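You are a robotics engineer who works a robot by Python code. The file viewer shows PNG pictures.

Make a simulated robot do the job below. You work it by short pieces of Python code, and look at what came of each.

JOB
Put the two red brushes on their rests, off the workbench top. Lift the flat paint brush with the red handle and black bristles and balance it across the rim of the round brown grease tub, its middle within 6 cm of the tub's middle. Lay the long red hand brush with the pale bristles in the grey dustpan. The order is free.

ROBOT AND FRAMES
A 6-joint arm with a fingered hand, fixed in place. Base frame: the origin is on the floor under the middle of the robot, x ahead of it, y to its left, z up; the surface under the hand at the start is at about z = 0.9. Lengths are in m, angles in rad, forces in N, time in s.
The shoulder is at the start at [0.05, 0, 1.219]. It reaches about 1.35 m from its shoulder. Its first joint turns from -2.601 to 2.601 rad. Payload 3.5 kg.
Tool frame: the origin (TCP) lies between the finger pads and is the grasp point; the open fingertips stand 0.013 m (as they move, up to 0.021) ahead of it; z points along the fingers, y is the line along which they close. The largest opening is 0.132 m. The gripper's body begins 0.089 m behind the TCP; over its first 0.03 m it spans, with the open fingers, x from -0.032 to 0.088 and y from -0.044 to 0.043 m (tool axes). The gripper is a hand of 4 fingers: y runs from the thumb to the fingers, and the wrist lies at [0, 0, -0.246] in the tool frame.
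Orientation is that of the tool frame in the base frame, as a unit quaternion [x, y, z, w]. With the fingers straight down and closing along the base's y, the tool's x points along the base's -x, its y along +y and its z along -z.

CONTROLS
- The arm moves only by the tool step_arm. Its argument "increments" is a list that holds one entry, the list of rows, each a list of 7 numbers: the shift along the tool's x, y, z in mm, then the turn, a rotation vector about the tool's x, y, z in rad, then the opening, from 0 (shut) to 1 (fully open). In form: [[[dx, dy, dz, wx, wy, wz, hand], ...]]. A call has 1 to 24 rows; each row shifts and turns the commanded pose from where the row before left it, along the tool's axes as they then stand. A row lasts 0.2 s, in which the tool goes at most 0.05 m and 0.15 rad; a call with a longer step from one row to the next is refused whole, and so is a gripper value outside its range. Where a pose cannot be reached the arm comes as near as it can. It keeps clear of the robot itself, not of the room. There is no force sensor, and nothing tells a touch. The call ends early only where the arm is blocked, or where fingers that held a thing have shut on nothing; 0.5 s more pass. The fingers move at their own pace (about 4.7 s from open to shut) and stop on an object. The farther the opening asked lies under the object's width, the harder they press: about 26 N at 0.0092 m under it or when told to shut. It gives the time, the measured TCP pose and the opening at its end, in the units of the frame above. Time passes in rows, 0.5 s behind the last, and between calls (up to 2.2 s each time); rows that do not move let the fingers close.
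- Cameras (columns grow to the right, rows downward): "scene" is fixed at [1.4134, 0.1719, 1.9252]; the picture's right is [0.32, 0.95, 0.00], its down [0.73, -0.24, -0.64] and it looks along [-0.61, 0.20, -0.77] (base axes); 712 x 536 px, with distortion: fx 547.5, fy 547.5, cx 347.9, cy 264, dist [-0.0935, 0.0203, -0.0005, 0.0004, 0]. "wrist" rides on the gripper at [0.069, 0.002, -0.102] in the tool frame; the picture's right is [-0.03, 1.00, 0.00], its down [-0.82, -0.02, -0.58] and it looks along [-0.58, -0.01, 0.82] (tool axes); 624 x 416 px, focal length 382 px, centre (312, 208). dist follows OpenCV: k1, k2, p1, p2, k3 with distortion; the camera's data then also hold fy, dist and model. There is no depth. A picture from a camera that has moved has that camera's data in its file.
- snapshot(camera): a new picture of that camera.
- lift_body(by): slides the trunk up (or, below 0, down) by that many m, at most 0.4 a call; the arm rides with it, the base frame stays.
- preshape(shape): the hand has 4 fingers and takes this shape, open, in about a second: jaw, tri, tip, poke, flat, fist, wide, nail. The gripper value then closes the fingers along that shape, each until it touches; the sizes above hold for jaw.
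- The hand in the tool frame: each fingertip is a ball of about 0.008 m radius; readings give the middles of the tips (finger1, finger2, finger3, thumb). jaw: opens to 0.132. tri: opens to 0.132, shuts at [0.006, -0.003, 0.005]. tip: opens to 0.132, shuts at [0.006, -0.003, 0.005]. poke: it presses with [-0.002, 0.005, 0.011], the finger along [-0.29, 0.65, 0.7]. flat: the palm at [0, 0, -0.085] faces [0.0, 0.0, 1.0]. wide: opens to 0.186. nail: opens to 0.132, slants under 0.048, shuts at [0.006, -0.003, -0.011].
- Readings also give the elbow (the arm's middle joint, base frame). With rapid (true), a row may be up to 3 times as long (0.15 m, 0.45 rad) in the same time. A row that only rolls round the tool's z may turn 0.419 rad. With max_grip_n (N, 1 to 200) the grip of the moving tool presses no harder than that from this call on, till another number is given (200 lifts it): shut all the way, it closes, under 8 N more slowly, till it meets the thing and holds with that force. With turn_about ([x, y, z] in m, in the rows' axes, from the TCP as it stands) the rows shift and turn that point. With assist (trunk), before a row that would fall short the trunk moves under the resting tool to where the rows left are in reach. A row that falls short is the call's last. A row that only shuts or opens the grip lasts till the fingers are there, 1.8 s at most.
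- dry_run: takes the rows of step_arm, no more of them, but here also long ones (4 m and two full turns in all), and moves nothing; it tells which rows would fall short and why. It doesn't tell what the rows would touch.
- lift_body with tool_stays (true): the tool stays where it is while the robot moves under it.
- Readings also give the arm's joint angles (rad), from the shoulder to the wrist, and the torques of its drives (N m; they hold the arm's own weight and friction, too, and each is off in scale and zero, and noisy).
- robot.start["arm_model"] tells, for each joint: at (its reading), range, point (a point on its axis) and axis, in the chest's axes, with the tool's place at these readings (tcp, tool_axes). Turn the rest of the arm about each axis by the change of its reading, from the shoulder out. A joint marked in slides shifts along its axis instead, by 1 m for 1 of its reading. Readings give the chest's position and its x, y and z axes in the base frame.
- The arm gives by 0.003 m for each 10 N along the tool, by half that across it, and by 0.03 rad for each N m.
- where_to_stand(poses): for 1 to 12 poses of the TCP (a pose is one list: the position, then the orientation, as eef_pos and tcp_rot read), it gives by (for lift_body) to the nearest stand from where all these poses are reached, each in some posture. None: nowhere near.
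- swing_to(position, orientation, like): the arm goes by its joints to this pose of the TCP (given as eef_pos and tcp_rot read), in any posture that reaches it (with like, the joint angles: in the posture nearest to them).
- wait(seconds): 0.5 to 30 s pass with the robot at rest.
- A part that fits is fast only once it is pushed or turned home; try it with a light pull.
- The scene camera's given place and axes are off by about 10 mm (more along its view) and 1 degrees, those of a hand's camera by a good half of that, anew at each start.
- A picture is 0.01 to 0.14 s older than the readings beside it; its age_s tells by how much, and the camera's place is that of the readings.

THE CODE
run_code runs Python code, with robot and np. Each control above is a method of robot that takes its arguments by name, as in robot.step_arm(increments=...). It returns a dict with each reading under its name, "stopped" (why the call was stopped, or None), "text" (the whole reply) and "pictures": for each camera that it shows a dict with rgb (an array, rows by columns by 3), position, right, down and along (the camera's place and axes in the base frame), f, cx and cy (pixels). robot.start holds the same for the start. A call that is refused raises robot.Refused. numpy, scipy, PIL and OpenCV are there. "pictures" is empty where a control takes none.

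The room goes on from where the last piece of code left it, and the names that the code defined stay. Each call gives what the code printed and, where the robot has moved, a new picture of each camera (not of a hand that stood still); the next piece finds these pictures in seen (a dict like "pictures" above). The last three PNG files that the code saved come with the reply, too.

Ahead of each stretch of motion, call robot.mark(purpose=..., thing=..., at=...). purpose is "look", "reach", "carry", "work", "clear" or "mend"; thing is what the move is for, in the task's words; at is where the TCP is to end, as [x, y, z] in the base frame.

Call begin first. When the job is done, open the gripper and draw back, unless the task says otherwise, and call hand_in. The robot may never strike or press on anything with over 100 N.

Request:
begin()

```text
The code runs in /workdir/runs/start0.
time_s: 0.0
eef_pos: [0.9591, -0.1039, 0.9713]
tcp_rot: [0.0, 1.0, 0.0, 0.0]
width: 0.1321
shape: jaw
fingertips: [[0.018, 0.0747, 0.0053], [-0.0187, 0.0736, 0.0054], [-0.0179, -0.0739, 0.0043], [0.018, -0.074, 0.0056]]
joint angles: [0.115, 0.0, 0.183, 0.253, 0.0, -1.571, -1.686]
joint torques: [0.06, 0.03, -0.24, 0.01, -0.01, -0.04, -0.03]
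elbow: [0.8622, -0.0953, 1.2196]
trunk travel left (down, up): [-0.884, 0.086]
chest position: [-0.0002, -0.0006, 1.2191]
chest axes: [[1.0, 0.0, 0.0], [0.0, 1.0, 0.0], [0.0, 0.0, 1.0]]
at 0 s; pictures: scene, wrist
```

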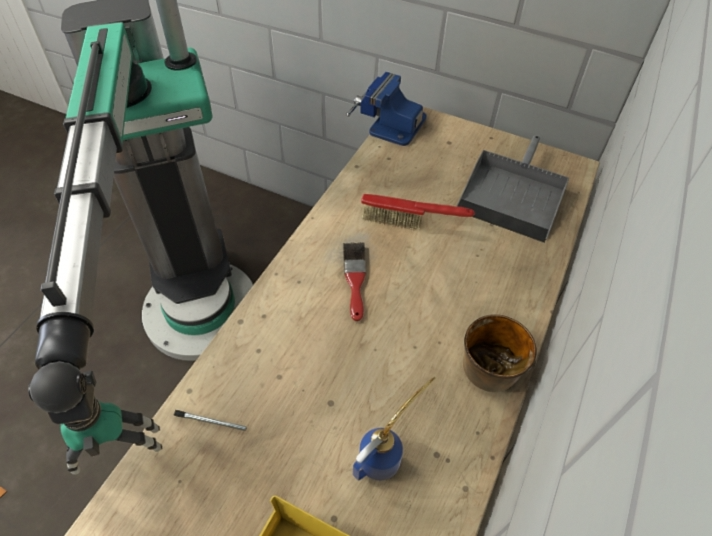

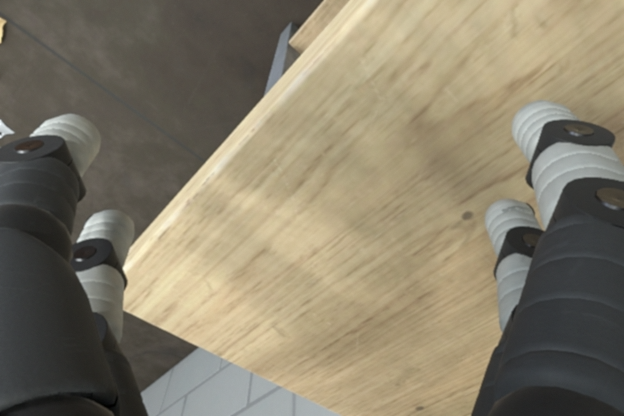

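```python
import numpy as np, cv2
from PIL import Image
st=robot.start
print(st.keys())
for k,v in st.items():
    if k not in('pictures','text'): print(k,v)
for c,p in st['pictures'].items():
    print(c,{k:v for k,v in p.items() if k!='rgb'})
im=st['pictures']['scene']['rgb']
Image.fromarray(im).save('scene0.png')
def crop(im,x0,y0,x1,y1,s,name):
    Image.fromarray(im[y0:y1,x0:x1]).resize(((x1-x0)*s,(y1-y0)*s),Image.BICUBIC).save(name)
crop(im,330,120,600,270,5,'a.png')
crop(im,320,220,560,410,5,'b.png')
```

```text
dict_keys(['stopped', 'text', 'time_s', 'eef_pos', 'tcp_rot', 'width', 'shape', 'fingertips', 'joint angles', 'joint torques', 'elbow', 'trunk travel left (down, up)', 'chest position', 'chest axes', 'pictures', 'arm_model'])
stopped None
time_s 0.0
eef_pos [0.9591, -0.1039, 0.9713]
tcp_rot [0.0, 1.0, 0.0, 0.0]
width 0.1321
shape jaw
fingertips [[0.018, 0.0747, 0.0053], [-0.0187, 0.0736, 0.0054], [-0.0179, -0.0739, 0.0043], [0.018, -0.074, 0.0056]]
joint angles [0.115, 0.0, 0.183, 0.253, 0.0, -1.571, -1.686]
joint torques [0.06, 0.03, -0.24, 0.01, -0.01, -0.04, -0.03]
elbow [0.8622, -0.0953, 1.2196]
trunk travel left (down, up) [-0.884, 0.086]
chest position [-0.0002, -0.0006, 1.2191]
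chest axes [[1.0, 0.0, 0.0], [0.0, 1.0, 0.0], [0.0, 0.0, 1.0]]
arm_model {'at': [0.11449, 0.00017, 0.18291, 0.25237, -0.00017, -1.5708, -1.68529], 'range': [[-2.56563, 2.56563], [0.0, 0.0], [0.0, 0.31416], [0.0, 0.31416], [-2.86234, 2.86234], [-2.00713, 2.00713], [-3.00197, 3.00197]], 'point': [[0.05, 0.0, -0.11], [0.05, 0.0, 0.0], [0.5893, -0.0621, 0.0], [0.8599, -0.0932, 0.0], [0.8599, -0.0932, 0.0], [0.9593, -0.1046, 0.0], [0.9593, -0.1046, -0.065]], 'axis': [[0.0, 0.0, -1.0], [0.0, 0.0, 0.0], [0.9935, -0.1143, 0.0], [0.9935, -0.1143, 0.0], [0.9935, -0.1143, 0.0], [-0.1143, -0.9934, 0.0001], [0.0, -0.0001, -1.0]], 'slides': [False, False, True, True, False, False, False], 'tcp': [0.9593, -0.1046, -0.2463], 'tool_axes': [[-1.0, 0.0, 0.0], [0.0, 1.0, -0.0001], [0.0, -0.0001, -1.0]]}
scene {'position': array([1.4134, 0.1719, 1.9252]), 'right': array([0.3187, 0.9479, 0.    ]), 'down': array([ 0.7273, -0.2445, -0.6412]), 'along': array([-0.6078,  0.2044, -0.7673]), 'f': 547.5, 'cx': 347.9, 'cy': 264.0, 'fy': 547.5, 'dist': array([-0.0935,  0.0203, -0.0005,  0.0004,  0.    ]), 'model': 'radial', 'age_s': 0.067}
wrist {'position': array([ 0.8887, -0.1016,  1.0746]), 'right': array([0.026 , 0.9997, 0.0013]), 'down': array([ 0.8149, -0.0219,  0.5792]), 'along': array([ 0.5791, -0.014 , -0.8151]), 'f': 381.5, 'cx': 312.0, 'cy': 208.0, 'age_s': 0.045}
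at 0 s; pictures: scene0.png, a.png, b.png
```

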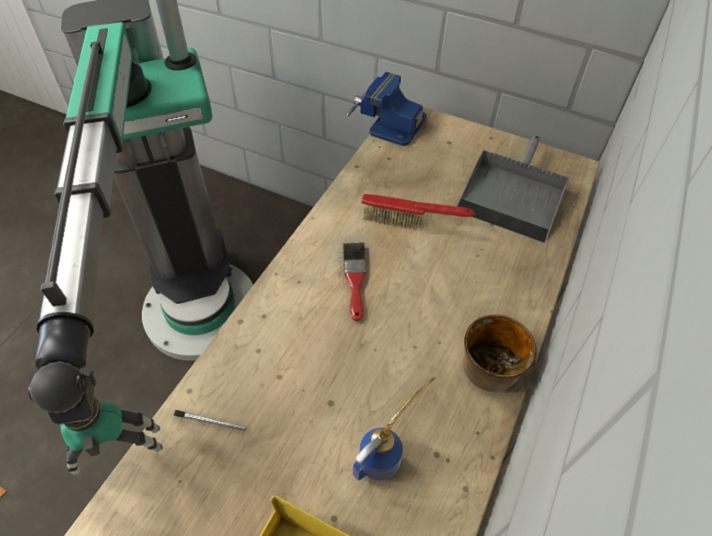

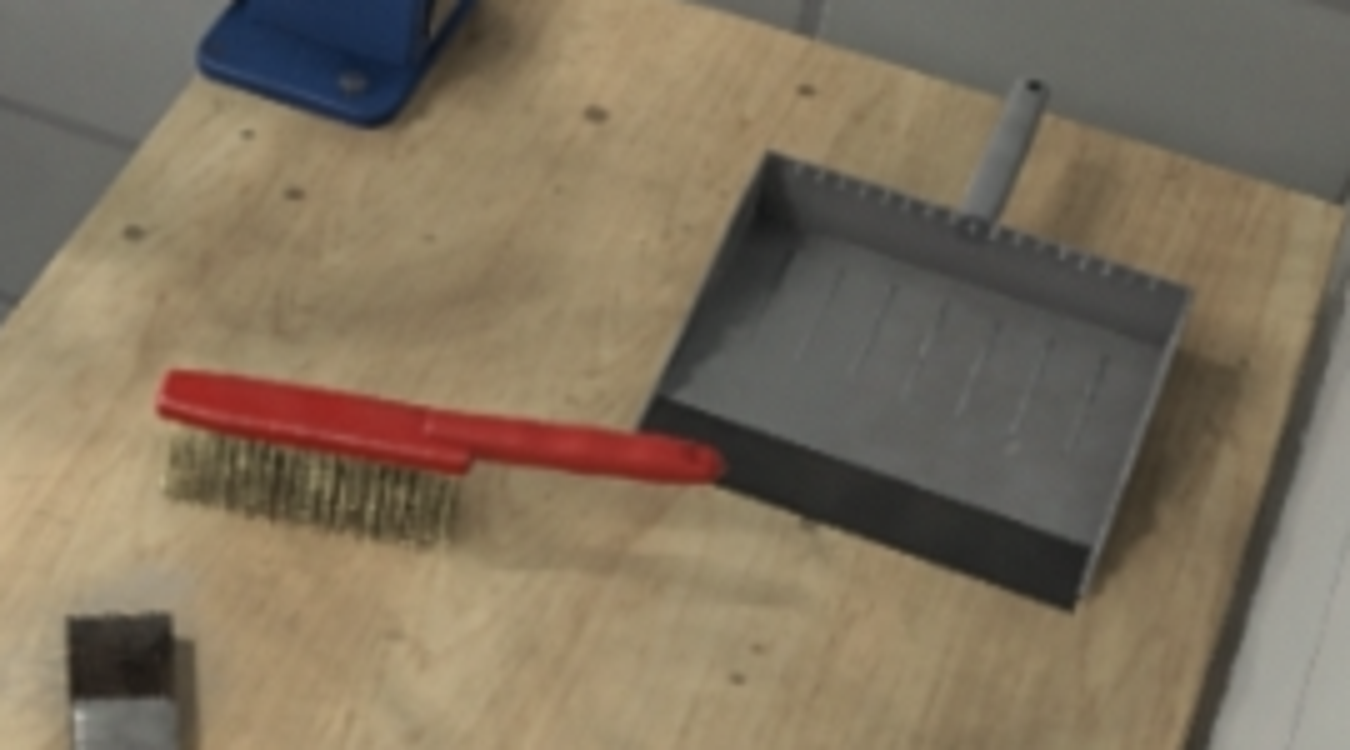

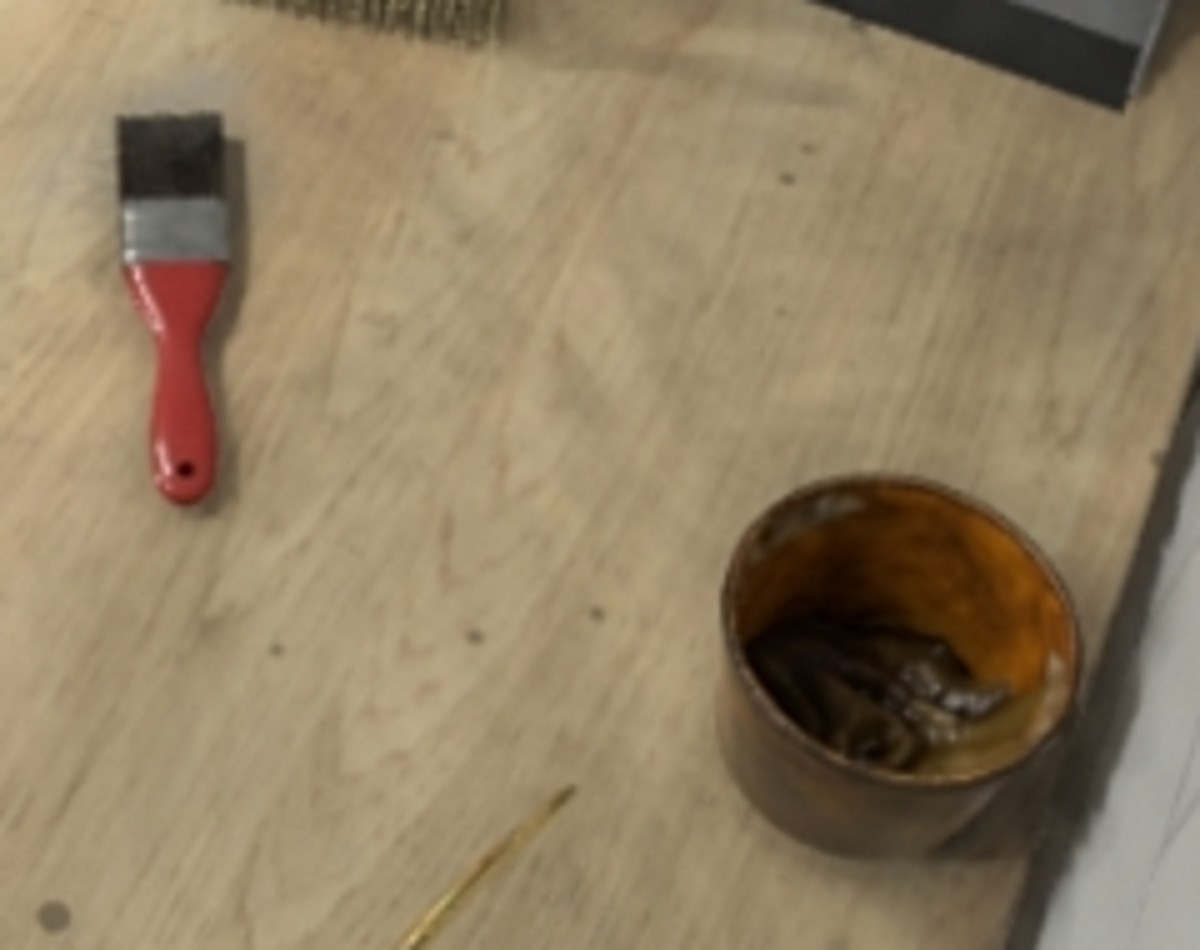

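```python
from scipy.spatial.transform import Rotation as R
S0=st['pictures']['scene']; W0=st['pictures']['wrist']
def ray(c,u,v):
    if 'dist' in c and c['dist'] is not None:
        K=np.array([[c['f'],0,c['cx']],[0,c.get('fy',c['f']),c['cy']],[0,0,1]])
        x,y=cv2.undistortPoints(np.array([[[u,v]]],float),K,np.array(c['dist']))[0,0]
    else: x,y=(u-c['cx'])/c['f'],(v-c['cy'])/c['f']
    d=x*np.array(c['right'])+y*np.array(c['down'])+np.array(c['along'])
    return np.array(c['position']),d/np.linalg.norm(d)
def onz(c,u,v,z):
    o,d=ray(c,u,v); return o+d*(z-o[2])/d[2]
def proj(c,P):
    P=np.atleast_2d(P)-c['position']
    Q=np.c_[P@c['right'],P@c['down'],P@c['along']]
    K=np.array([[c['f'],0,c['cx']],[0,c.get('fy',c['f']),c['cy']],[0,0,1]])
    return cv2.projectPoints(Q,np.zeros(3),np.zeros(3),K,np.array(c.get('dist',np.zeros(5)),float))[0][:,0]
np.set_printoptions(precision=4,suppress=True)
pts={'pb tip L':(343.5,243),'pb tip R':(364,243),'pb ferr L':(345,272),'pb ferr R':(365.5,272),'pb end':(357,321),'pb neck':(356,290),
'hb bristle bot L':(363,219),'hb bristle bot R':(421,229),'dp lipL':(457,206),'dp lipR':(545,242),'dp floor backL':(490,166),
'tub bottom front':(497,391),'bench edge1':(65,535),'bench edge2':(368,137),'bench back':(598,160),'bench back2':(478,535),'oilcan':(380,465)}
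for k,p in pts.items(): print(k,onz(S0,*p,0.9))
for p in [(125,312),(130,247),(375,0),(340,415),(467,216)]: print(p,onz(W0,*p,0.9))
tips=np.array(st['eef_pos'])+np.array(st['fingertips'])*[-1,1,-1]
print(proj(S0,tips)); print(proj(W0,tips))
crop(im,20,360,260,536,5,'a.png')
crop(W0['rgb'],0,0,624,416,2,'b.png')
```

```text
pb tip L [0.5324 0.4565 0.9   ]
pb tip R [0.5488 0.5055 0.9   ]
pb ferr L [0.6229 0.4304 0.9   ]
pb ferr R [0.6387 0.4772 0.9   ]
pb end [0.7661 0.4112 0.9   ]
pb neck [0.6828 0.4377 0.9   ]
hb bristle bot L [0.4682 0.5315 0.9   ]
hb bristle bot R [0.5498 0.6615 0.9   ]
dp lipL [0.5021 0.788  0.9   ]
dp lipR [0.6925 0.9459 0.9   ]
dp floor backL [0.3817 0.9535 0.9   ]
tub bottom front [1.0234 0.6278 0.9   ]
bench edge1 [ 1.0383 -0.2352  0.9   ]
bench edge2 [0.1431 0.6636 0.9   ]
bench back [0.4563 1.2795 0.9   ]
bench back2 [1.264  0.4638 0.9   ]
oilcan [1.089  0.3448 0.9   ]
(125, 312) [ 1.098 -0.237  0.9  ]
(130, 247) [ 1.0387 -0.2154  0.9   ]
(375, 0) [ 0.9102 -0.0764  0.9   ]
(340, 415) [ 1.2455 -0.085   0.9   ]
(467, 216) [ 1.0207 -0.0164  0.9   ]
[[161.6994 439.0286]
 [163.6619 457.8369]
 [ 80.922  480.978 ]
 [ 80.3017 462.2569]]
[[550.2516 137.476 ]
 [513.3108 230.1638]
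 [110.1568 238.8201]
 [ 73.7359 148.6274]]
at 0 s; pictures: a.png, b.png
```

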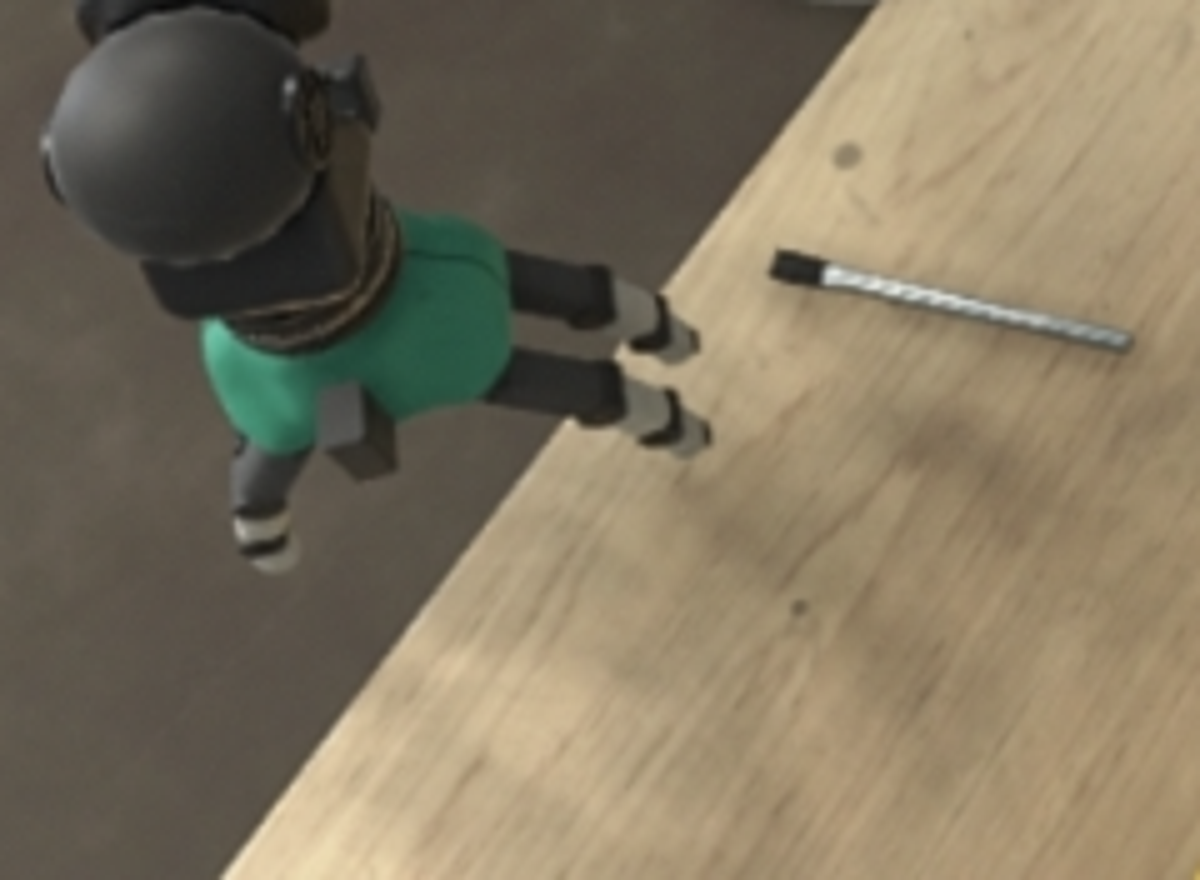

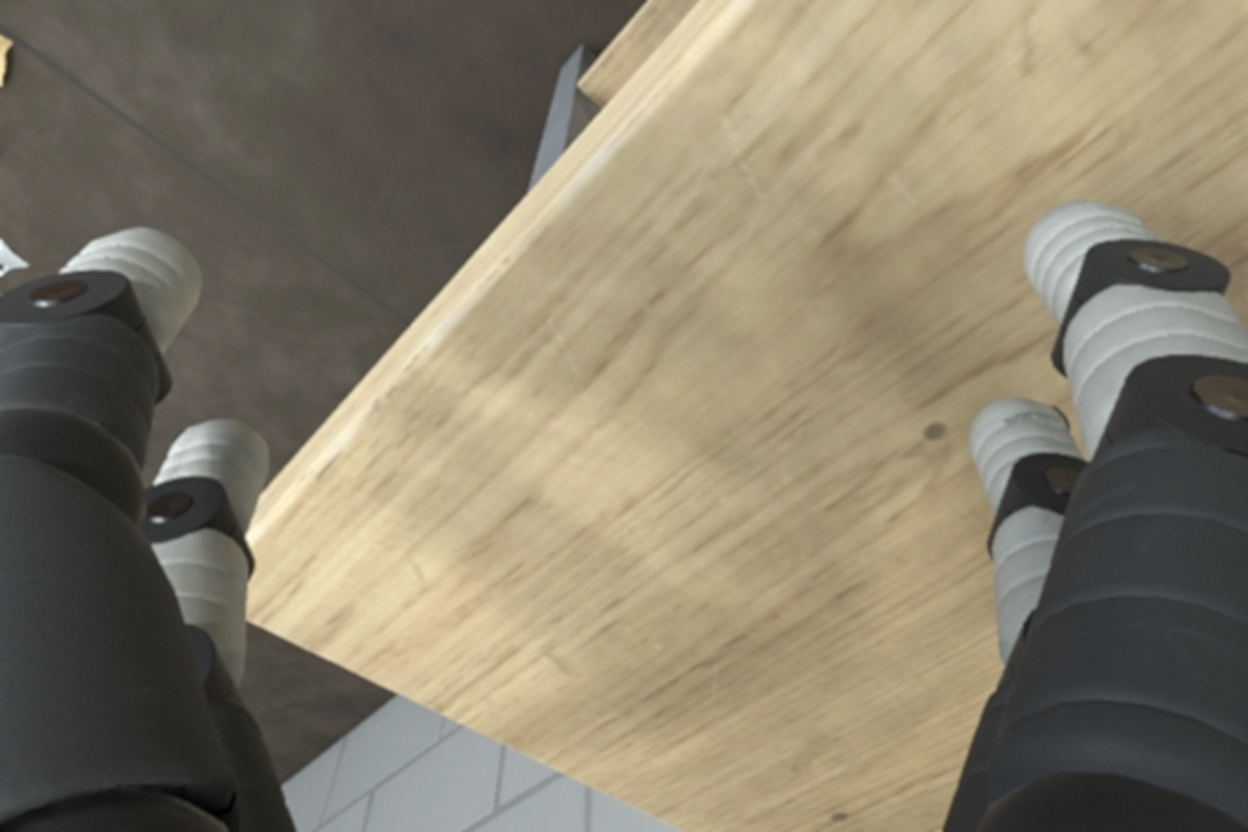

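```python
def Rdown(yaw): return R.from_euler('z',yaw)*R.from_quat([0,1,0,0])
def rows_for(p0,R0,poses):
    rows=[];p=np.array(p0,float);Rc=R0
    for (q,Rq,h) in poses:
        d=Rc.inv().apply(np.array(q)-p)*1000; w=(Rc.inv()*Rq).as_rotvec()
        rows.append([*map(float,d),*map(float,w),float(h)]); p=np.array(q,float);Rc=Rq
    return rows
p0=np.array(st['eef_pos']);R0=R.from_quat(st['tcp_rot'])
for tgt,yaw in [((0.62,0.46,1.04),-0.3),((0.62,0.46,0.92),-0.3),((0.96,0.64,1.02),-0.6),((0.54,0.96,0.98),0.3),((0.62,0.46,1.10),-0.3)]:
    r=robot.dry_run(increments=[rows_for(p0,R0,[(tgt,Rdown(yaw),1)])]); print(tgt,r['text'])
    print(robot.where_to_stand(poses=[[*tgt,*Rdown(yaw).as_quat()]])['text'])
crop(im,450,300,560,410,9,'a.png')
crop(im,325,230,385,330,10,'b.png')
```

```text
(0.62, 0.46, 1.04) would fall short: row 1 (row 1: the arm can't take that pose from this posture; short by 0.649 m and 0.297 rad; no clear posture reaches the last pose from here; with assist the robot looks for a place from which the rows are in reach)
fingertips at the last pose, as now bent (base frame): [[0.625, 0.535, 1.036], [0.659, 0.525, 1.036], [0.615, 0.383, 1.036], [0.581, 0.394, 1.036]]
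by: None
(0.62, 0.46, 0.92) would fall short: row 1 (row 1: the arm can't take that pose from this posture; short by 0.637 m and 0.297 rad; the last pose is in reach with the trunk moved by -0.05 m; with assist the robot looks for a place from which the rows are in reach)
fingertips at the last pose, as now bent (base frame): [[0.625, 0.535, 0.916], [0.659, 0.525, 0.916], [0.615, 0.383, 0.916], [0.581, 0.394, 0.916]]
by: None
(0.96, 0.64, 1.02) would fall short: row 1 (row 1: the arm can't take that pose from this posture; short by 0.721 m and 0.576 rad; no clear posture reaches the last pose from here; with assist the robot looks for a place from which the rows are in reach)
fingertips at the last pose, as now bent (base frame): [[0.987, 0.711, 1.016], [1.017, 0.69, 1.016], [0.933, 0.568, 1.016], [0.904, 0.588, 1.016]]
by: None
(0.54, 0.96, 0.98) would fall short: row 1 (row 1: the arm can't take that pose from this posture; short by 0.771 m and 0.192 rad; no clear posture reaches the last pose from here; with assist the robot looks for a place from which the rows are in reach)
fingertips at the last pose, as now bent (base frame): [[0.501, 1.025, 0.976], [0.535, 1.035, 0.976], [0.579, 0.894, 0.976], [0.545, 0.883, 0.976]]
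by: None
(0.62, 0.46, 1.1) would fall short: row 1 (row 1: the arm can't take that pose from this posture; short by 0.659 m and 0.297 rad; no clear posture reaches the last pose from here; with assist the robot looks for a place from which the rows are in reach)
fingertips at the last pose, as now bent (base frame): [[0.625, 0.535, 1.096], [0.659, 0.525, 1.096], [0.615, 0.383, 1.096], [0.581, 0.394, 1.096]]
by: None
at 0 s; pictures: scene, wrist, a.png, b.png
```

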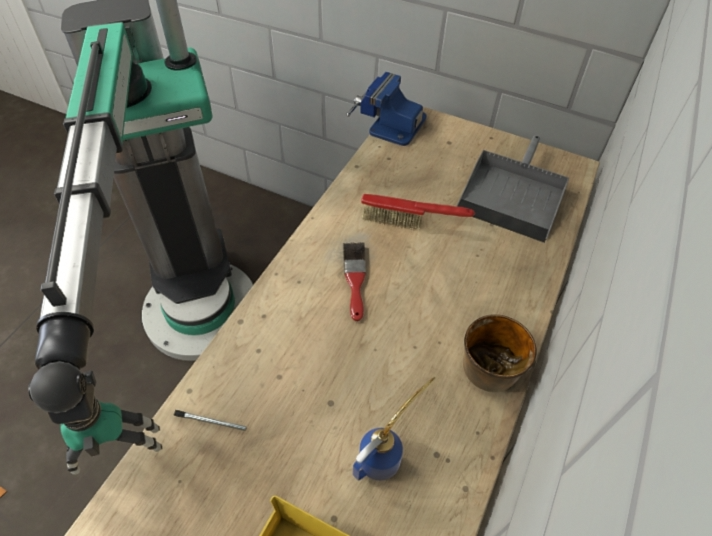

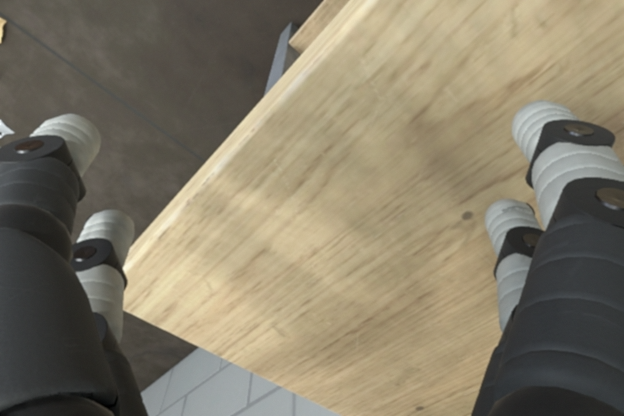

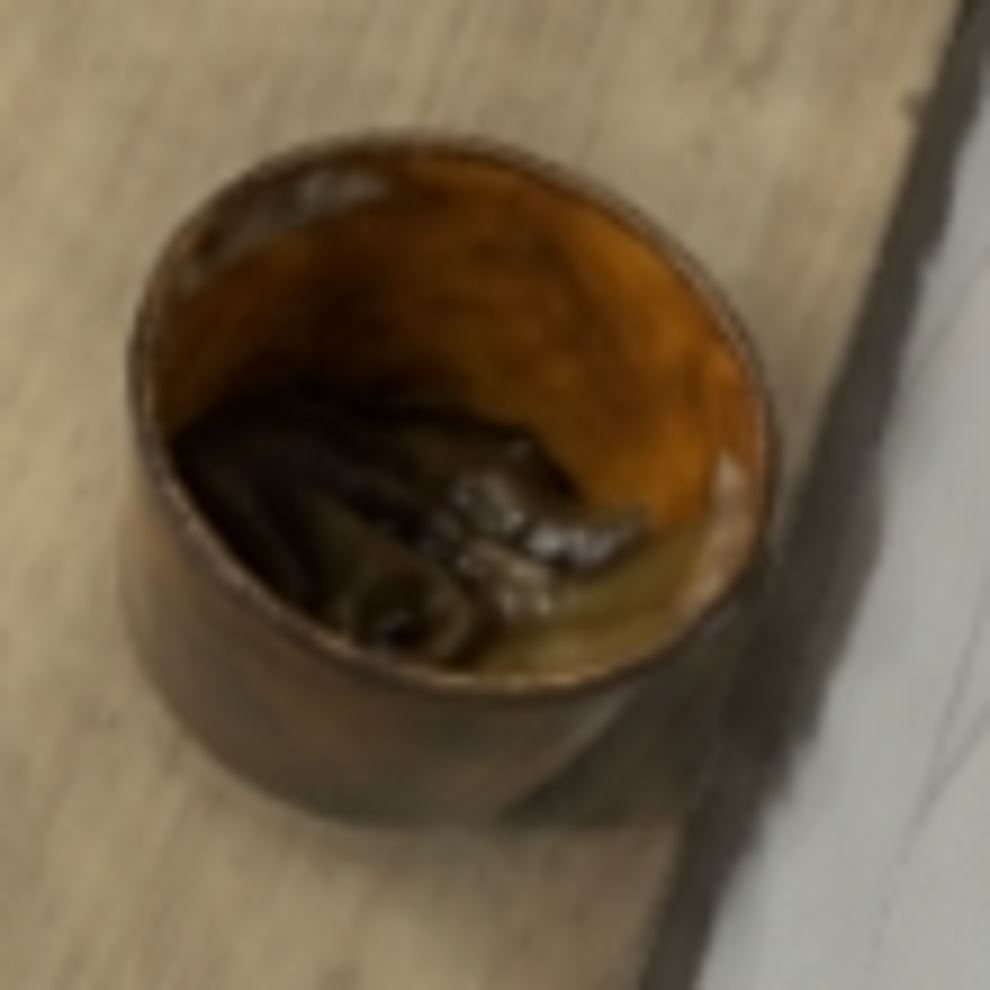

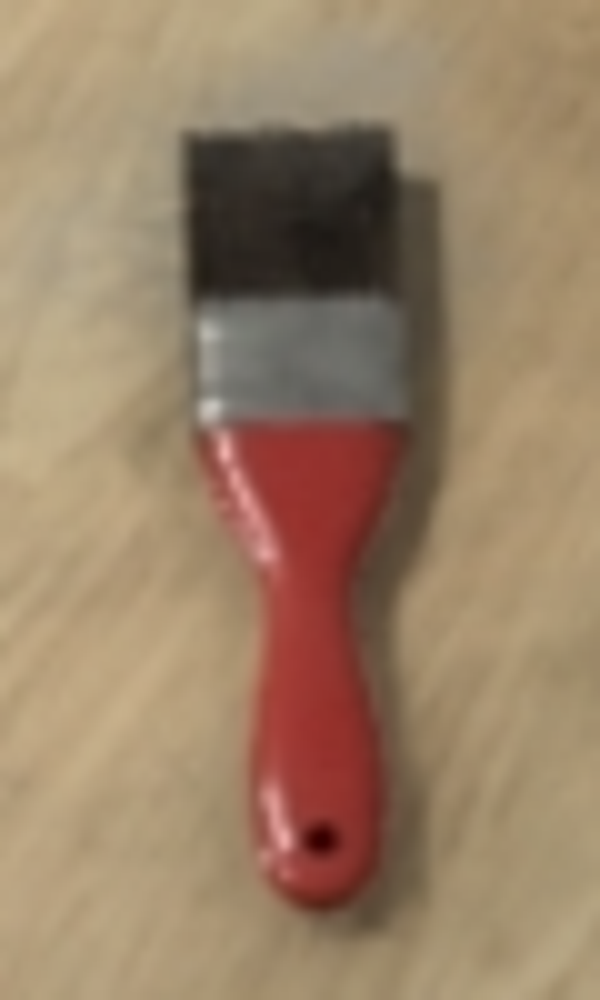

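```python
def dry(poses,p=None,Rc=None):
    r=robot.dry_run(increments=[rows_for(p0 if p is None else p,R0 if Rc is None else Rc,poses)]); return r['text'].split('\n')[0]
for dz in [0.002,0.005,0.01,0.02,0.03,0.05,0.08,-0.01,-0.02,-0.03,-0.05]:
    print(dz,dry([(p0+[0,0,dz],R0,1)]))
for tgt,yaw in [((0.62,0.46,p0[2]),-0.3),((0.93,0.62,p0[2]),-0.6),((0.96,0.64,p0[2]),-0.6),((0.54,0.96,p0[2]),0.3)]:
    print(tgt,dry([(tgt,Rdown(yaw),1)]))
    print(robot.where_to_stand(poses=[[*tgt,*Rdown(yaw).as_quat()]]))
```

```text
0.002 every row is in reach
0.005 would fall short: row 1 (row 1: the arm can't take that pose from this posture; short by 0.005 m and 0.0 rad; no clear posture reaches the last pose from here; with assist the robot looks for a place from which the rows are in reach)
0.01 would fall short: row 1 (row 1: the arm can't take that pose from this posture; short by 0.01 m and 0.0 rad; no clear posture reaches the last pose from here; with assist the robot looks for a place from which the rows are in reach)
0.02 would fall short: row 1 (row 1: the arm can't take that pose from this posture; short by 0.02 m and 0.0 rad; no clear posture reaches the last pose from here; with assist the robot looks for a place from which the rows are in reach)
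0.03 would fall short: row 1 (row 1: the arm can't take that pose from this posture; short by 0.03 m and 0.0 rad; no clear posture reaches the last pose from here; with assist the robot looks for a place from which the rows are in reach)
0.05 would fall short: row 1 (row 1: the arm can't take that pose from this posture; short by 0.05 m and 0.0 rad; the last pose is in reach with the trunk moved by 0.05 m; with assist the robot looks for a place from which the rows are in reach)
0.08 would fall short: row 1 (row 1: the arm can't take that pose from this posture; short by 0.08 m and 0.0 rad; no clear posture reaches the last pose from here; with assist the robot looks for a place from which the rows are in reach)
-0.01 would fall short: row 1 (row 1: the arm can't take that pose from this posture; short by 0.01 m and 0.0 rad; no clear posture reaches the last pose from here; with assist the robot looks for a place from which the rows are in reach)
-0.02 would fall short: row 1 (row 1: the arm can't take that pose from this posture; short by 0.02 m and 0.0 rad; no clear posture reaches the last pose from here; with assist the robot looks for a place from which the rows are in reach)
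-0.03 would fall short: row 1 (row 1: the arm can't take that pose from this posture; short by 0.03 m and 0.0 rad; no clear posture reaches the last pose from here; with assist the robot looks for a place from which the rows are in reach)
-0.05 would fall short: row 1 (row 1: the arm can't take that pose from this posture; short by 0.05 m and 0.0 rad; the last pose is in reach with the trunk moved by -0.05 m; with assist the robot looks for a place from which the rows are in reach)
(0.62, 0.46, np.float64(0.9713)) every row is in reach
{'stopped': None, 'text': 'by: 0.0', 'by': 0.0, 'pictures': {}}
(0.93, 0.62, np.float64(0.9713)) every row is in reach
{'stopped': None, 'text': 'by: None', 'by': None, 'pictures': {}}
(0.96, 0.64, np.float64(0.9713)) every row is in reach
{'stopped': None, 'text': 'by: None', 'by': None, 'pictures': {}}
(0.54, 0.96, np.float64(0.9713)) every row is in reach
{'stopped': None, 'text': 'by: None', 'by': None, 'pictures': {}}
at 0 s; pictures: scene, wrist
```

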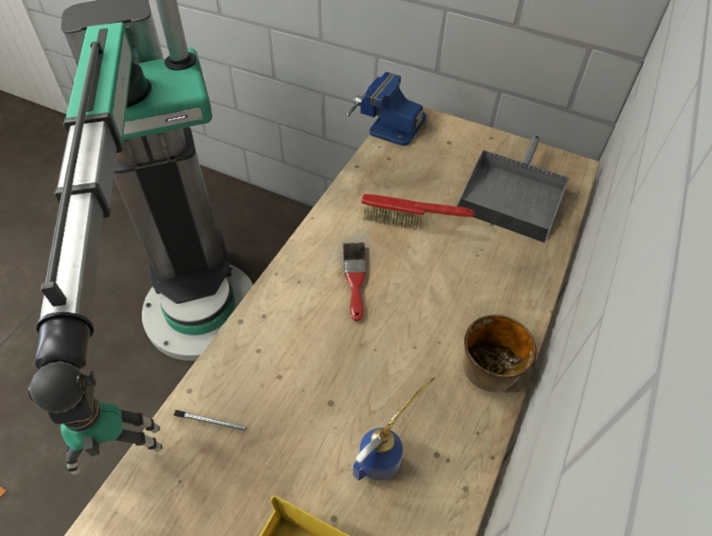

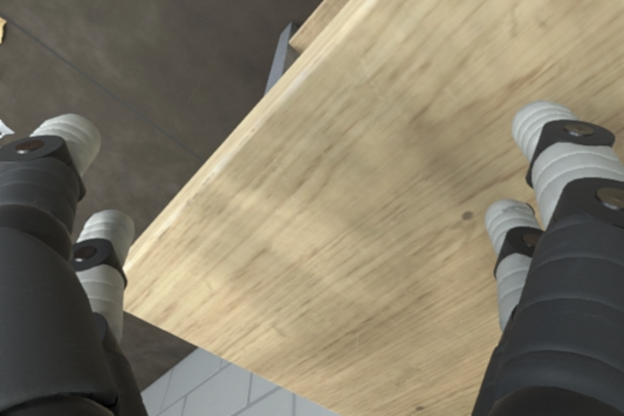

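```python
from scipy.optimize import least_squares
def unc(pts,x0,y0,s): return (np.array(pts,float)+0.5)/s-0.5+[x0,y0]
rimS=unc([(128,370),(160,255),(260,162),(400,130),(560,165),(690,265),(765,390),(778,480),(745,595),(640,678),(520,705),(390,682),(250,610),(160,500)],450,300,9)
botS=unc([(120,580),(150,680),(230,770),(330,818),(430,828),(510,810)],450,300,9)
def adj(c,w,t=(0,0,0)):
    c=dict(c);Q=R.from_rotvec(w)
    for k in('right','down','along'): c[k]=Q.apply(c[k])
    c['position']=np.array(c['position'])+t; return c
def fit_tub(c,zb,taper=0.0):
    def res(x):
        a=[np.linalg.norm(onz(c,*p,x[3])[:2]-x[:2])-x[2] for p in rimS]
        b=[np.linalg.norm(onz(c,*p,zb)[:2]-x[:2])-(x[2]-taper) for p in botS]
        return a+b
    s=least_squares(res,[0.97,0.66,0.07,1.0]);return s.x,np.std(s.fun)
obs=unc([(678,342),(688,436),(274,552)],20,360,5)
s=least_squares(lambda w:np.r_[(proj(adj(S0,w),tips[[0,1,2]])-obs).ravel(),w/0.012],np.zeros(3));print(s.x,s.fun)
S1=adj(S0,s.x)
for c in(S0,S1):
    print(fit_tub(c,0.9),fit_tub(c,0.9,0.003))
    for k,p in pts.items(): print('  ',k,onz(c,*p,0.9))
def tri(obs):
    A=np.zeros((3,3));b=np.zeros(3)
    for c,p in obs:
        o,d=ray(c,*p);M=np.eye(3)-np.outer(d,d);A+=M;b+=M@o
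    X=np.linalg.solve(A,b);return X,[np.round(proj(c,X)[0]-p,1) for c,p in obs]
print(tri([(S1,unc([(799,608)],20,360,5)[0]),(W0,(467,215.5))]))
for r_ in [1.10,1.11,1.115,1.12,1.13]:
    a=0.62;print(r_,dry([((0.05+r_*np.cos(a),r_*np.sin(a),p0[2]),Rdown(-0.6),1)]))
```

```text
[ 0.0061 -0.0203 -0.0014] [ 0.0957  0.2565  0.034   0.1741 -0.0022 -0.2097  0.5076 -1.6882 -0.1205]
(array([0.955 , 0.6568, 0.0751, 0.9605]), np.float64(0.0019105321523300682)) (array([0.9577, 0.6539, 0.0747, 0.9663]), np.float64(0.0016362656990254855))
   pb tip L [0.5324 0.4565 0.9   ]
   pb tip R [0.5488 0.5055 0.9   ]
   pb ferr L [0.6229 0.4304 0.9   ]
   pb ferr R [0.6387 0.4772 0.9   ]
   pb end [0.7661 0.4112 0.9   ]
   pb neck [0.6828 0.4377 0.9   ]
   hb bristle bot L [0.4682 0.5315 0.9   ]
   hb bristle bot R [0.5498 0.6615 0.9   ]
   dp lipL [0.5021 0.788  0.9   ]
   dp lipR [0.6925 0.9459 0.9   ]
   dp floor backL [0.3817 0.9535 0.9   ]
   tub bottom front [1.0234 0.6278 0.9   ]
   bench edge1 [ 1.0383 -0.2352  0.9   ]
   bench edge2 [0.1431 0.6636 0.9   ]
   bench back [0.4563 1.2795 0.9   ]
   bench back2 [1.264  0.4638 0.9   ]
   oilcan [1.089  0.3448 0.9   ]
(array([0.9783, 0.6602, 0.0744, 0.9607]), np.float64(0.0018149901548154012)) (array([0.981 , 0.6572, 0.0739, 0.9667]), np.float64(0.0015413026038395676))
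   pb tip L [0.5668 0.4596 0.9   ]
   pb tip R [0.5826 0.508  0.9   ]
   pb ferr L [0.6547 0.4341 0.9   ]
   pb ferr R [0.6699 0.4805 0.9   ]
   pb end [0.7942 0.4157 0.9   ]
   pb neck [0.7129 0.4416 0.9   ]
   hb bristle bot L [0.5045 0.5333 0.9   ]
   hb bristle bot R [0.583  0.6622 0.9   ]
   dp lipL [0.5363 0.7869 0.9   ]
   dp lipR [0.721  0.9459 0.9   ]
   dp floor backL [0.4192 0.9492 0.9   ]
   tub bottom front [1.0466 0.6324 0.9   ]
   bench edge1 [ 1.062  -0.2246  0.9   ]
   bench edge2 [0.1916 0.661  0.9   ]
   bench back [0.49   1.2738 0.9   ]
   bench back2 [1.2854 0.4699 0.9   ]
   oilcan [1.1117 0.3506 0.9   ]
(array([ 1.0241, -0.014 ,  0.895 ]), [array([-0., -0.]), array([0.1, 0. ])])
1.1 every row is in reach
1.11 every row is in reach
1.115 every row is in reach
1.12 would fall short: row 1 (row 1: joint 2, 3 at its end (1 is at the shoulder); short by 0.011 m and 0.0 rad; no clear posture reaches the last pose from here; with assist the robot looks for a place from which the rows are in reach)
1.13 would fall short: row 1 (row 1: joint 2, 3 at its end (1 is at the shoulder); short by 0.025 m and 0.017 rad; no clear posture reaches the last pose from here; with assist the robot looks for a place from which the rows are in reach)
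at 0 s; pictures: scene, wrist
```

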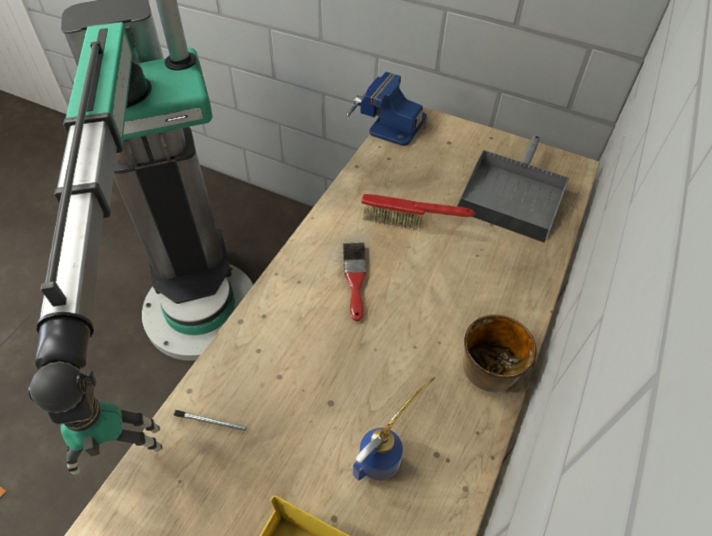

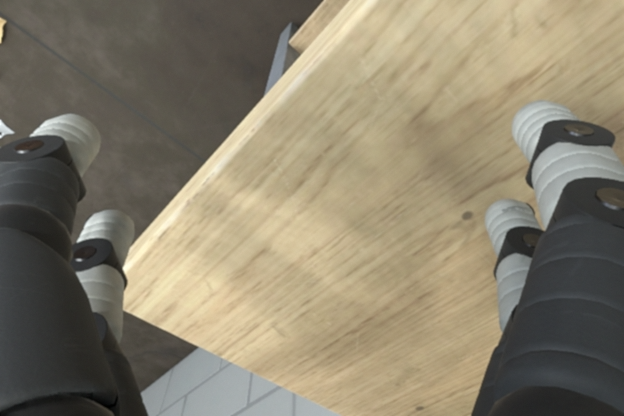

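```python
cur=dict(st); LOG=[]
def yaw_of(r):
    y=R.from_quat(r['tcp_rot']).apply([0,1,0]); return np.arctan2(-y[0],y[1])
def show(r):
    global cur
    cur=r
    print({k:r[k] for k in('stopped','time_s','eef_pos','tcp_rot','width','fingertips','joint angles','joint torques','trunk travel left (down, up)','chest position') if k in r},'yaw',round(float(np.degrees(yaw_of(r))),2))
def prof(n,a=3):
    v=np.array([min(1,(i+0.6)/a,(n-i-0.4)/a) for i in range(n)]);return np.cumsum(v)/v.sum()
def level_rows(xy,yaw,h0,h1,via=None,vmax=0.045,wmax=0.13,nmin=2):
    p=np.array(cur['eef_pos']);y0=yaw_of(cur)
    a=p[:2];b=np.array(xy,float);m=(a+b)/2 if via is None else 2*np.array(via)-(a+b)/2
    for n in range(nmin,25):
        s=prof(n)
        poses=[(np.r_[(1-t)**2*a+2*t*(1-t)*m+t*t*b,p[2]],Rdown(y0+(yaw-y0)*t),h0+(h1-h0)*min(1,(i+1)/max(1,n-1))) for i,t in enumerate(s)]
        rows=rows_for(p,Rdown(y0),poses);A=np.array(rows)
        if np.linalg.norm(A[:,:3],axis=1).max()<=vmax*1000 and np.abs(A[:,5]).max()<=wmax: return rows
    raise ValueError('too long')
f=(onz(S1,354.7,265.5,0.908));print(f)
d=f[:2]-p0[:2];d/=np.linalg.norm(d)
tgt=f[:2]-0.03*d
rows=level_rows(tgt,np.radians(-17),1,0.64);print(len(rows),tgt)
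print(robot.dry_run(increments=[rows])['text'])
robot.mark(purpose='reach',thing='flat paint brush with the red handle',at=[float(f[0]),float(f[1]),0.92])
r=robot.step_arm(increments=[rows]);show(r)
```

```text
[0.6492 0.4603 0.908 ]
17 [0.6636 0.434 ]
every row is in reach
fingertips at the last pose, as now bent (base frame): [[0.669, 0.51, 0.968], [0.703, 0.499, 0.968], [0.66, 0.358, 0.968], [0.625, 0.368, 0.968]]
{'stopped': None, 'time_s': 4.2, 'eef_pos': [0.6643, 0.4349, 0.9723], 'tcp_rot': [0.146, 0.989, -0.001, 0.0], 'width': 0.0839, 'fingertips': [[0.018, 0.0506, 0.0051], [-0.0172, 0.0505, 0.005], [-0.0175, -0.0497, 0.0042], [0.0184, -0.05, 0.0055]], 'joint angles': [-0.616, 0.0, 0.106, 0.166, 0.0, -1.571, -0.663], 'joint torques': [0.51, 0.03, -0.08, -0.25, 0.05, -0.04, -0.04], 'trunk travel left (down, up)': [-0.884, 0.086], 'chest position': [-0.0002, -0.0006, 1.2191]} yaw -16.8
at 4 s; pictures: scene, wrist
```

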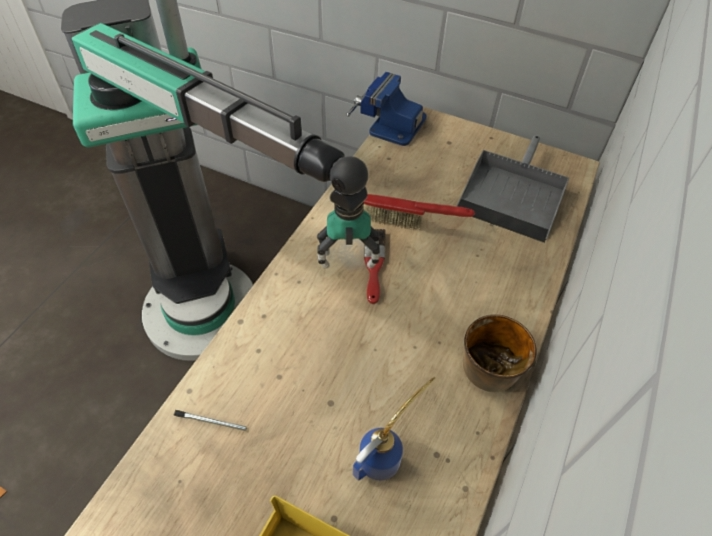

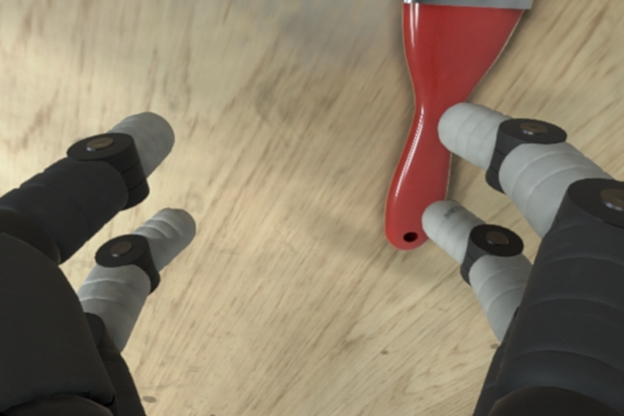

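```python
SA=seen['scene'];WA=seen['wrist'];rA=dict(cur)
print(r['text'])
a=Image.fromarray(im[190:340,300:420]).resize((720,900),Image.BICUBIC);b=Image.fromarray(SA['rgb'][190:340,300:420]).resize((720,900),Image.BICUBIC)
Image.fromarray(np.hstack([np.array(a),np.array(b)])).save('a.png')
crop(WA['rgb'],0,0,624,416,2,'b.png')
dif=np.abs(cv2.GaussianBlur(im,(0,0),1).astype(int)-cv2.GaussianBlur(SA['rgb'],(0,0),1)).sum(2)
Image.fromarray(np.clip(dif*3,0,255).astype(np.uint8)).save('c.png')
print(tri([(S1,(373,297)),(WA,(410,237))]))
def tipsof(r): return np.array(r['eef_pos'])+R.from_quat(r['tcp_rot']).apply(r['fingertips'])
print(proj(S1,tipsof(rA)),proj(WA,tipsof(rA)))
print({k:v for k,v in WA.items() if k!='rgb'})
```

```text
time_s: 4.2
eef_pos: [0.6643, 0.4349, 0.9723]
tcp_rot: [0.146, 0.989, -0.001, 0.0]
width: 0.0839
shape: jaw
fingertips: [[0.018, 0.0506, 0.0051], [-0.0172, 0.0505, 0.005], [-0.0175, -0.0497, 0.0042], [0.0184, -0.05, 0.0055]]
joint angles: [-0.616, 0.0, 0.106, 0.166, 0.0, -1.571, -0.663]
joint torques: [0.51, 0.03, -0.08, -0.25, 0.05, -0.04, -0.04]
elbow: [0.5799, 0.3799, 1.2208]
joints allow a turn about the tool's z of: [3.665, -2.269]
trunk travel left (down, up): [-0.884, 0.086]
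chest position: [-0.0002, -0.0006, 1.2191]
chest axes: [[1.0, 0.0, 0.0], [0.0, 1.0, 0.0], [0.0, 0.0, 1.0]]
(array([0.749 , 0.4672, 0.908 ]), [array([-1.1,  0.2]), array([ 4.6, -0. ])])
[[368.6923 250.4416]
 [369.5303 262.3105]
 [325.0715 262.9152]
 [324.8517 251.1073]] [[478.095  135.6698]
 [456.1072 225.673 ]
 [180.6599 233.7565]
 [154.965  142.1779]]
{'position': array([0.5981, 0.4556, 1.0763]), 'right': array([ 0.3148,  0.9491, -0.0008]), 'down': array([ 0.7744, -0.2564,  0.5784]), 'along': array([ 0.5488, -0.1827, -0.8158]), 'f': 381.5, 'cx': 312.0, 'cy': 208.0, 'age_s': 0.048}
at 4 s; pictures: a.png, b.png, c.png
```

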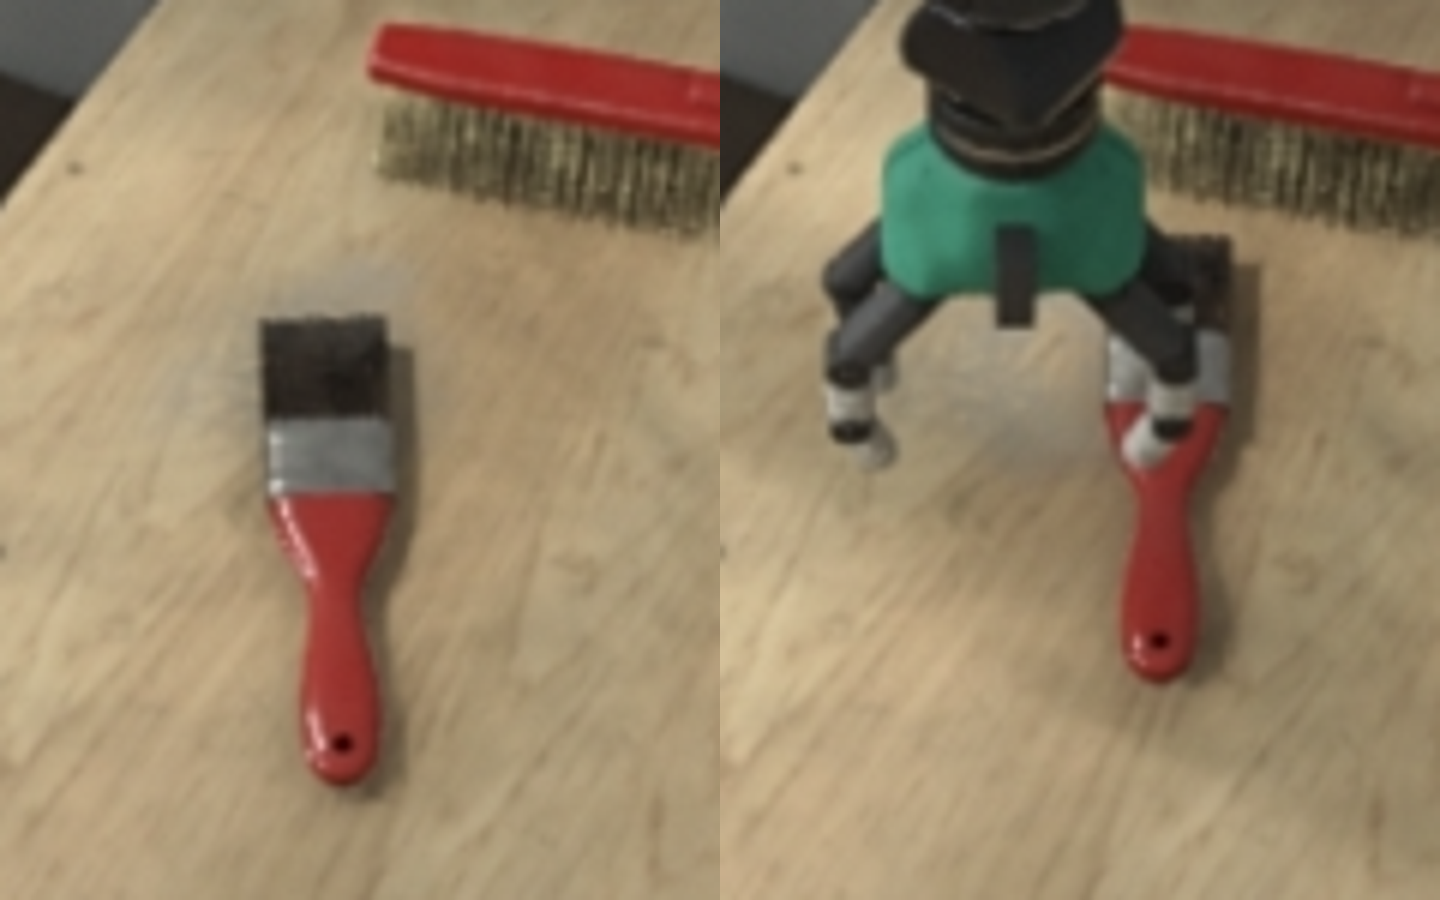

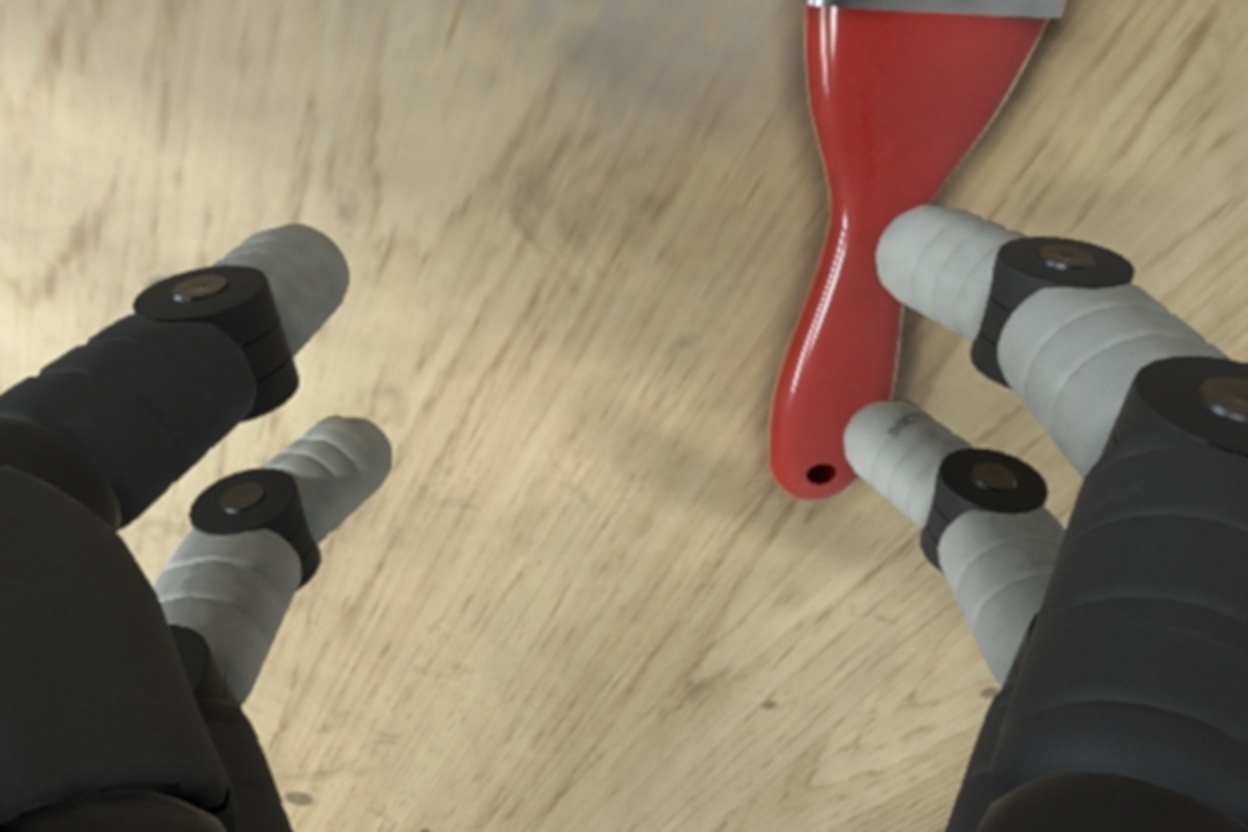

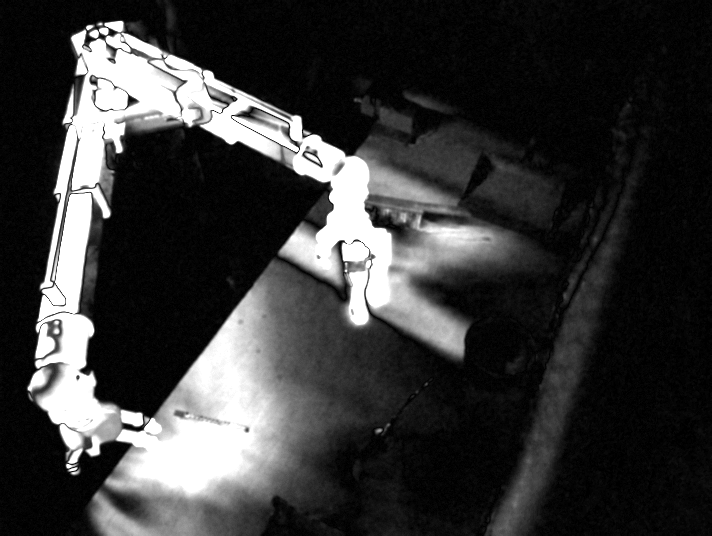

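```python
def avg(cam,n=6):
    L=[robot.snapshot(camera=cam)['pictures'][cam] for i in range(n)]
    c=dict(L[-1]);c['rgb']=np.mean([l['rgb'] for l in L],0).round().astype(np.uint8);return c
SA2=avg('scene');WA2=avg('wrist',2)
print(np.abs(SA2['rgb'].astype(int)-SA['rgb'])[220:320,350:400].mean(),np.abs(WA2['rgb'].astype(int)-WA['rgb'])[0:260,370:540].mean())
for p in unc([(299,799),(768,705),(990,693),(425,831)],0,0,2):
    X=onz(WA,*p,0.897);print(p,X,proj(S1,X))
for p in unc([(934,431),(839,817)],0,0,2):
    X=onz(W0,*p,0.897);print(p,X,proj(S1,X))
crop(SA2['rgb'],280,290,500,440,6,'a.png')
crop(SA2['rgb'],300,200,400,310,10,'b.png')
```

```text
0.6095333333333334 3.3771794871794873
[149.25 399.25] [0.872  0.2113 0.897 ] [[276.3048 377.514 ]]
[383.75 352.25] [0.8685 0.4252 0.897 ] [[372.5661 348.1544]]
[494.75 346.25] [0.8878 0.5085 0.897 ] [[411.7041 344.9524]]
[212.25 415.25] [0.9154 0.2517 0.897 ] [[300.7563 390.193 ]]
[466.75 215.25] [ 1.0224 -0.0152  0.897 ] [[178.3693 480.1611]]
[419.25 408.25] [ 1.2414 -0.0127  0.897 ] [[200.7597 605.5863]]
at 4 s; pictures: a.png, b.png
```

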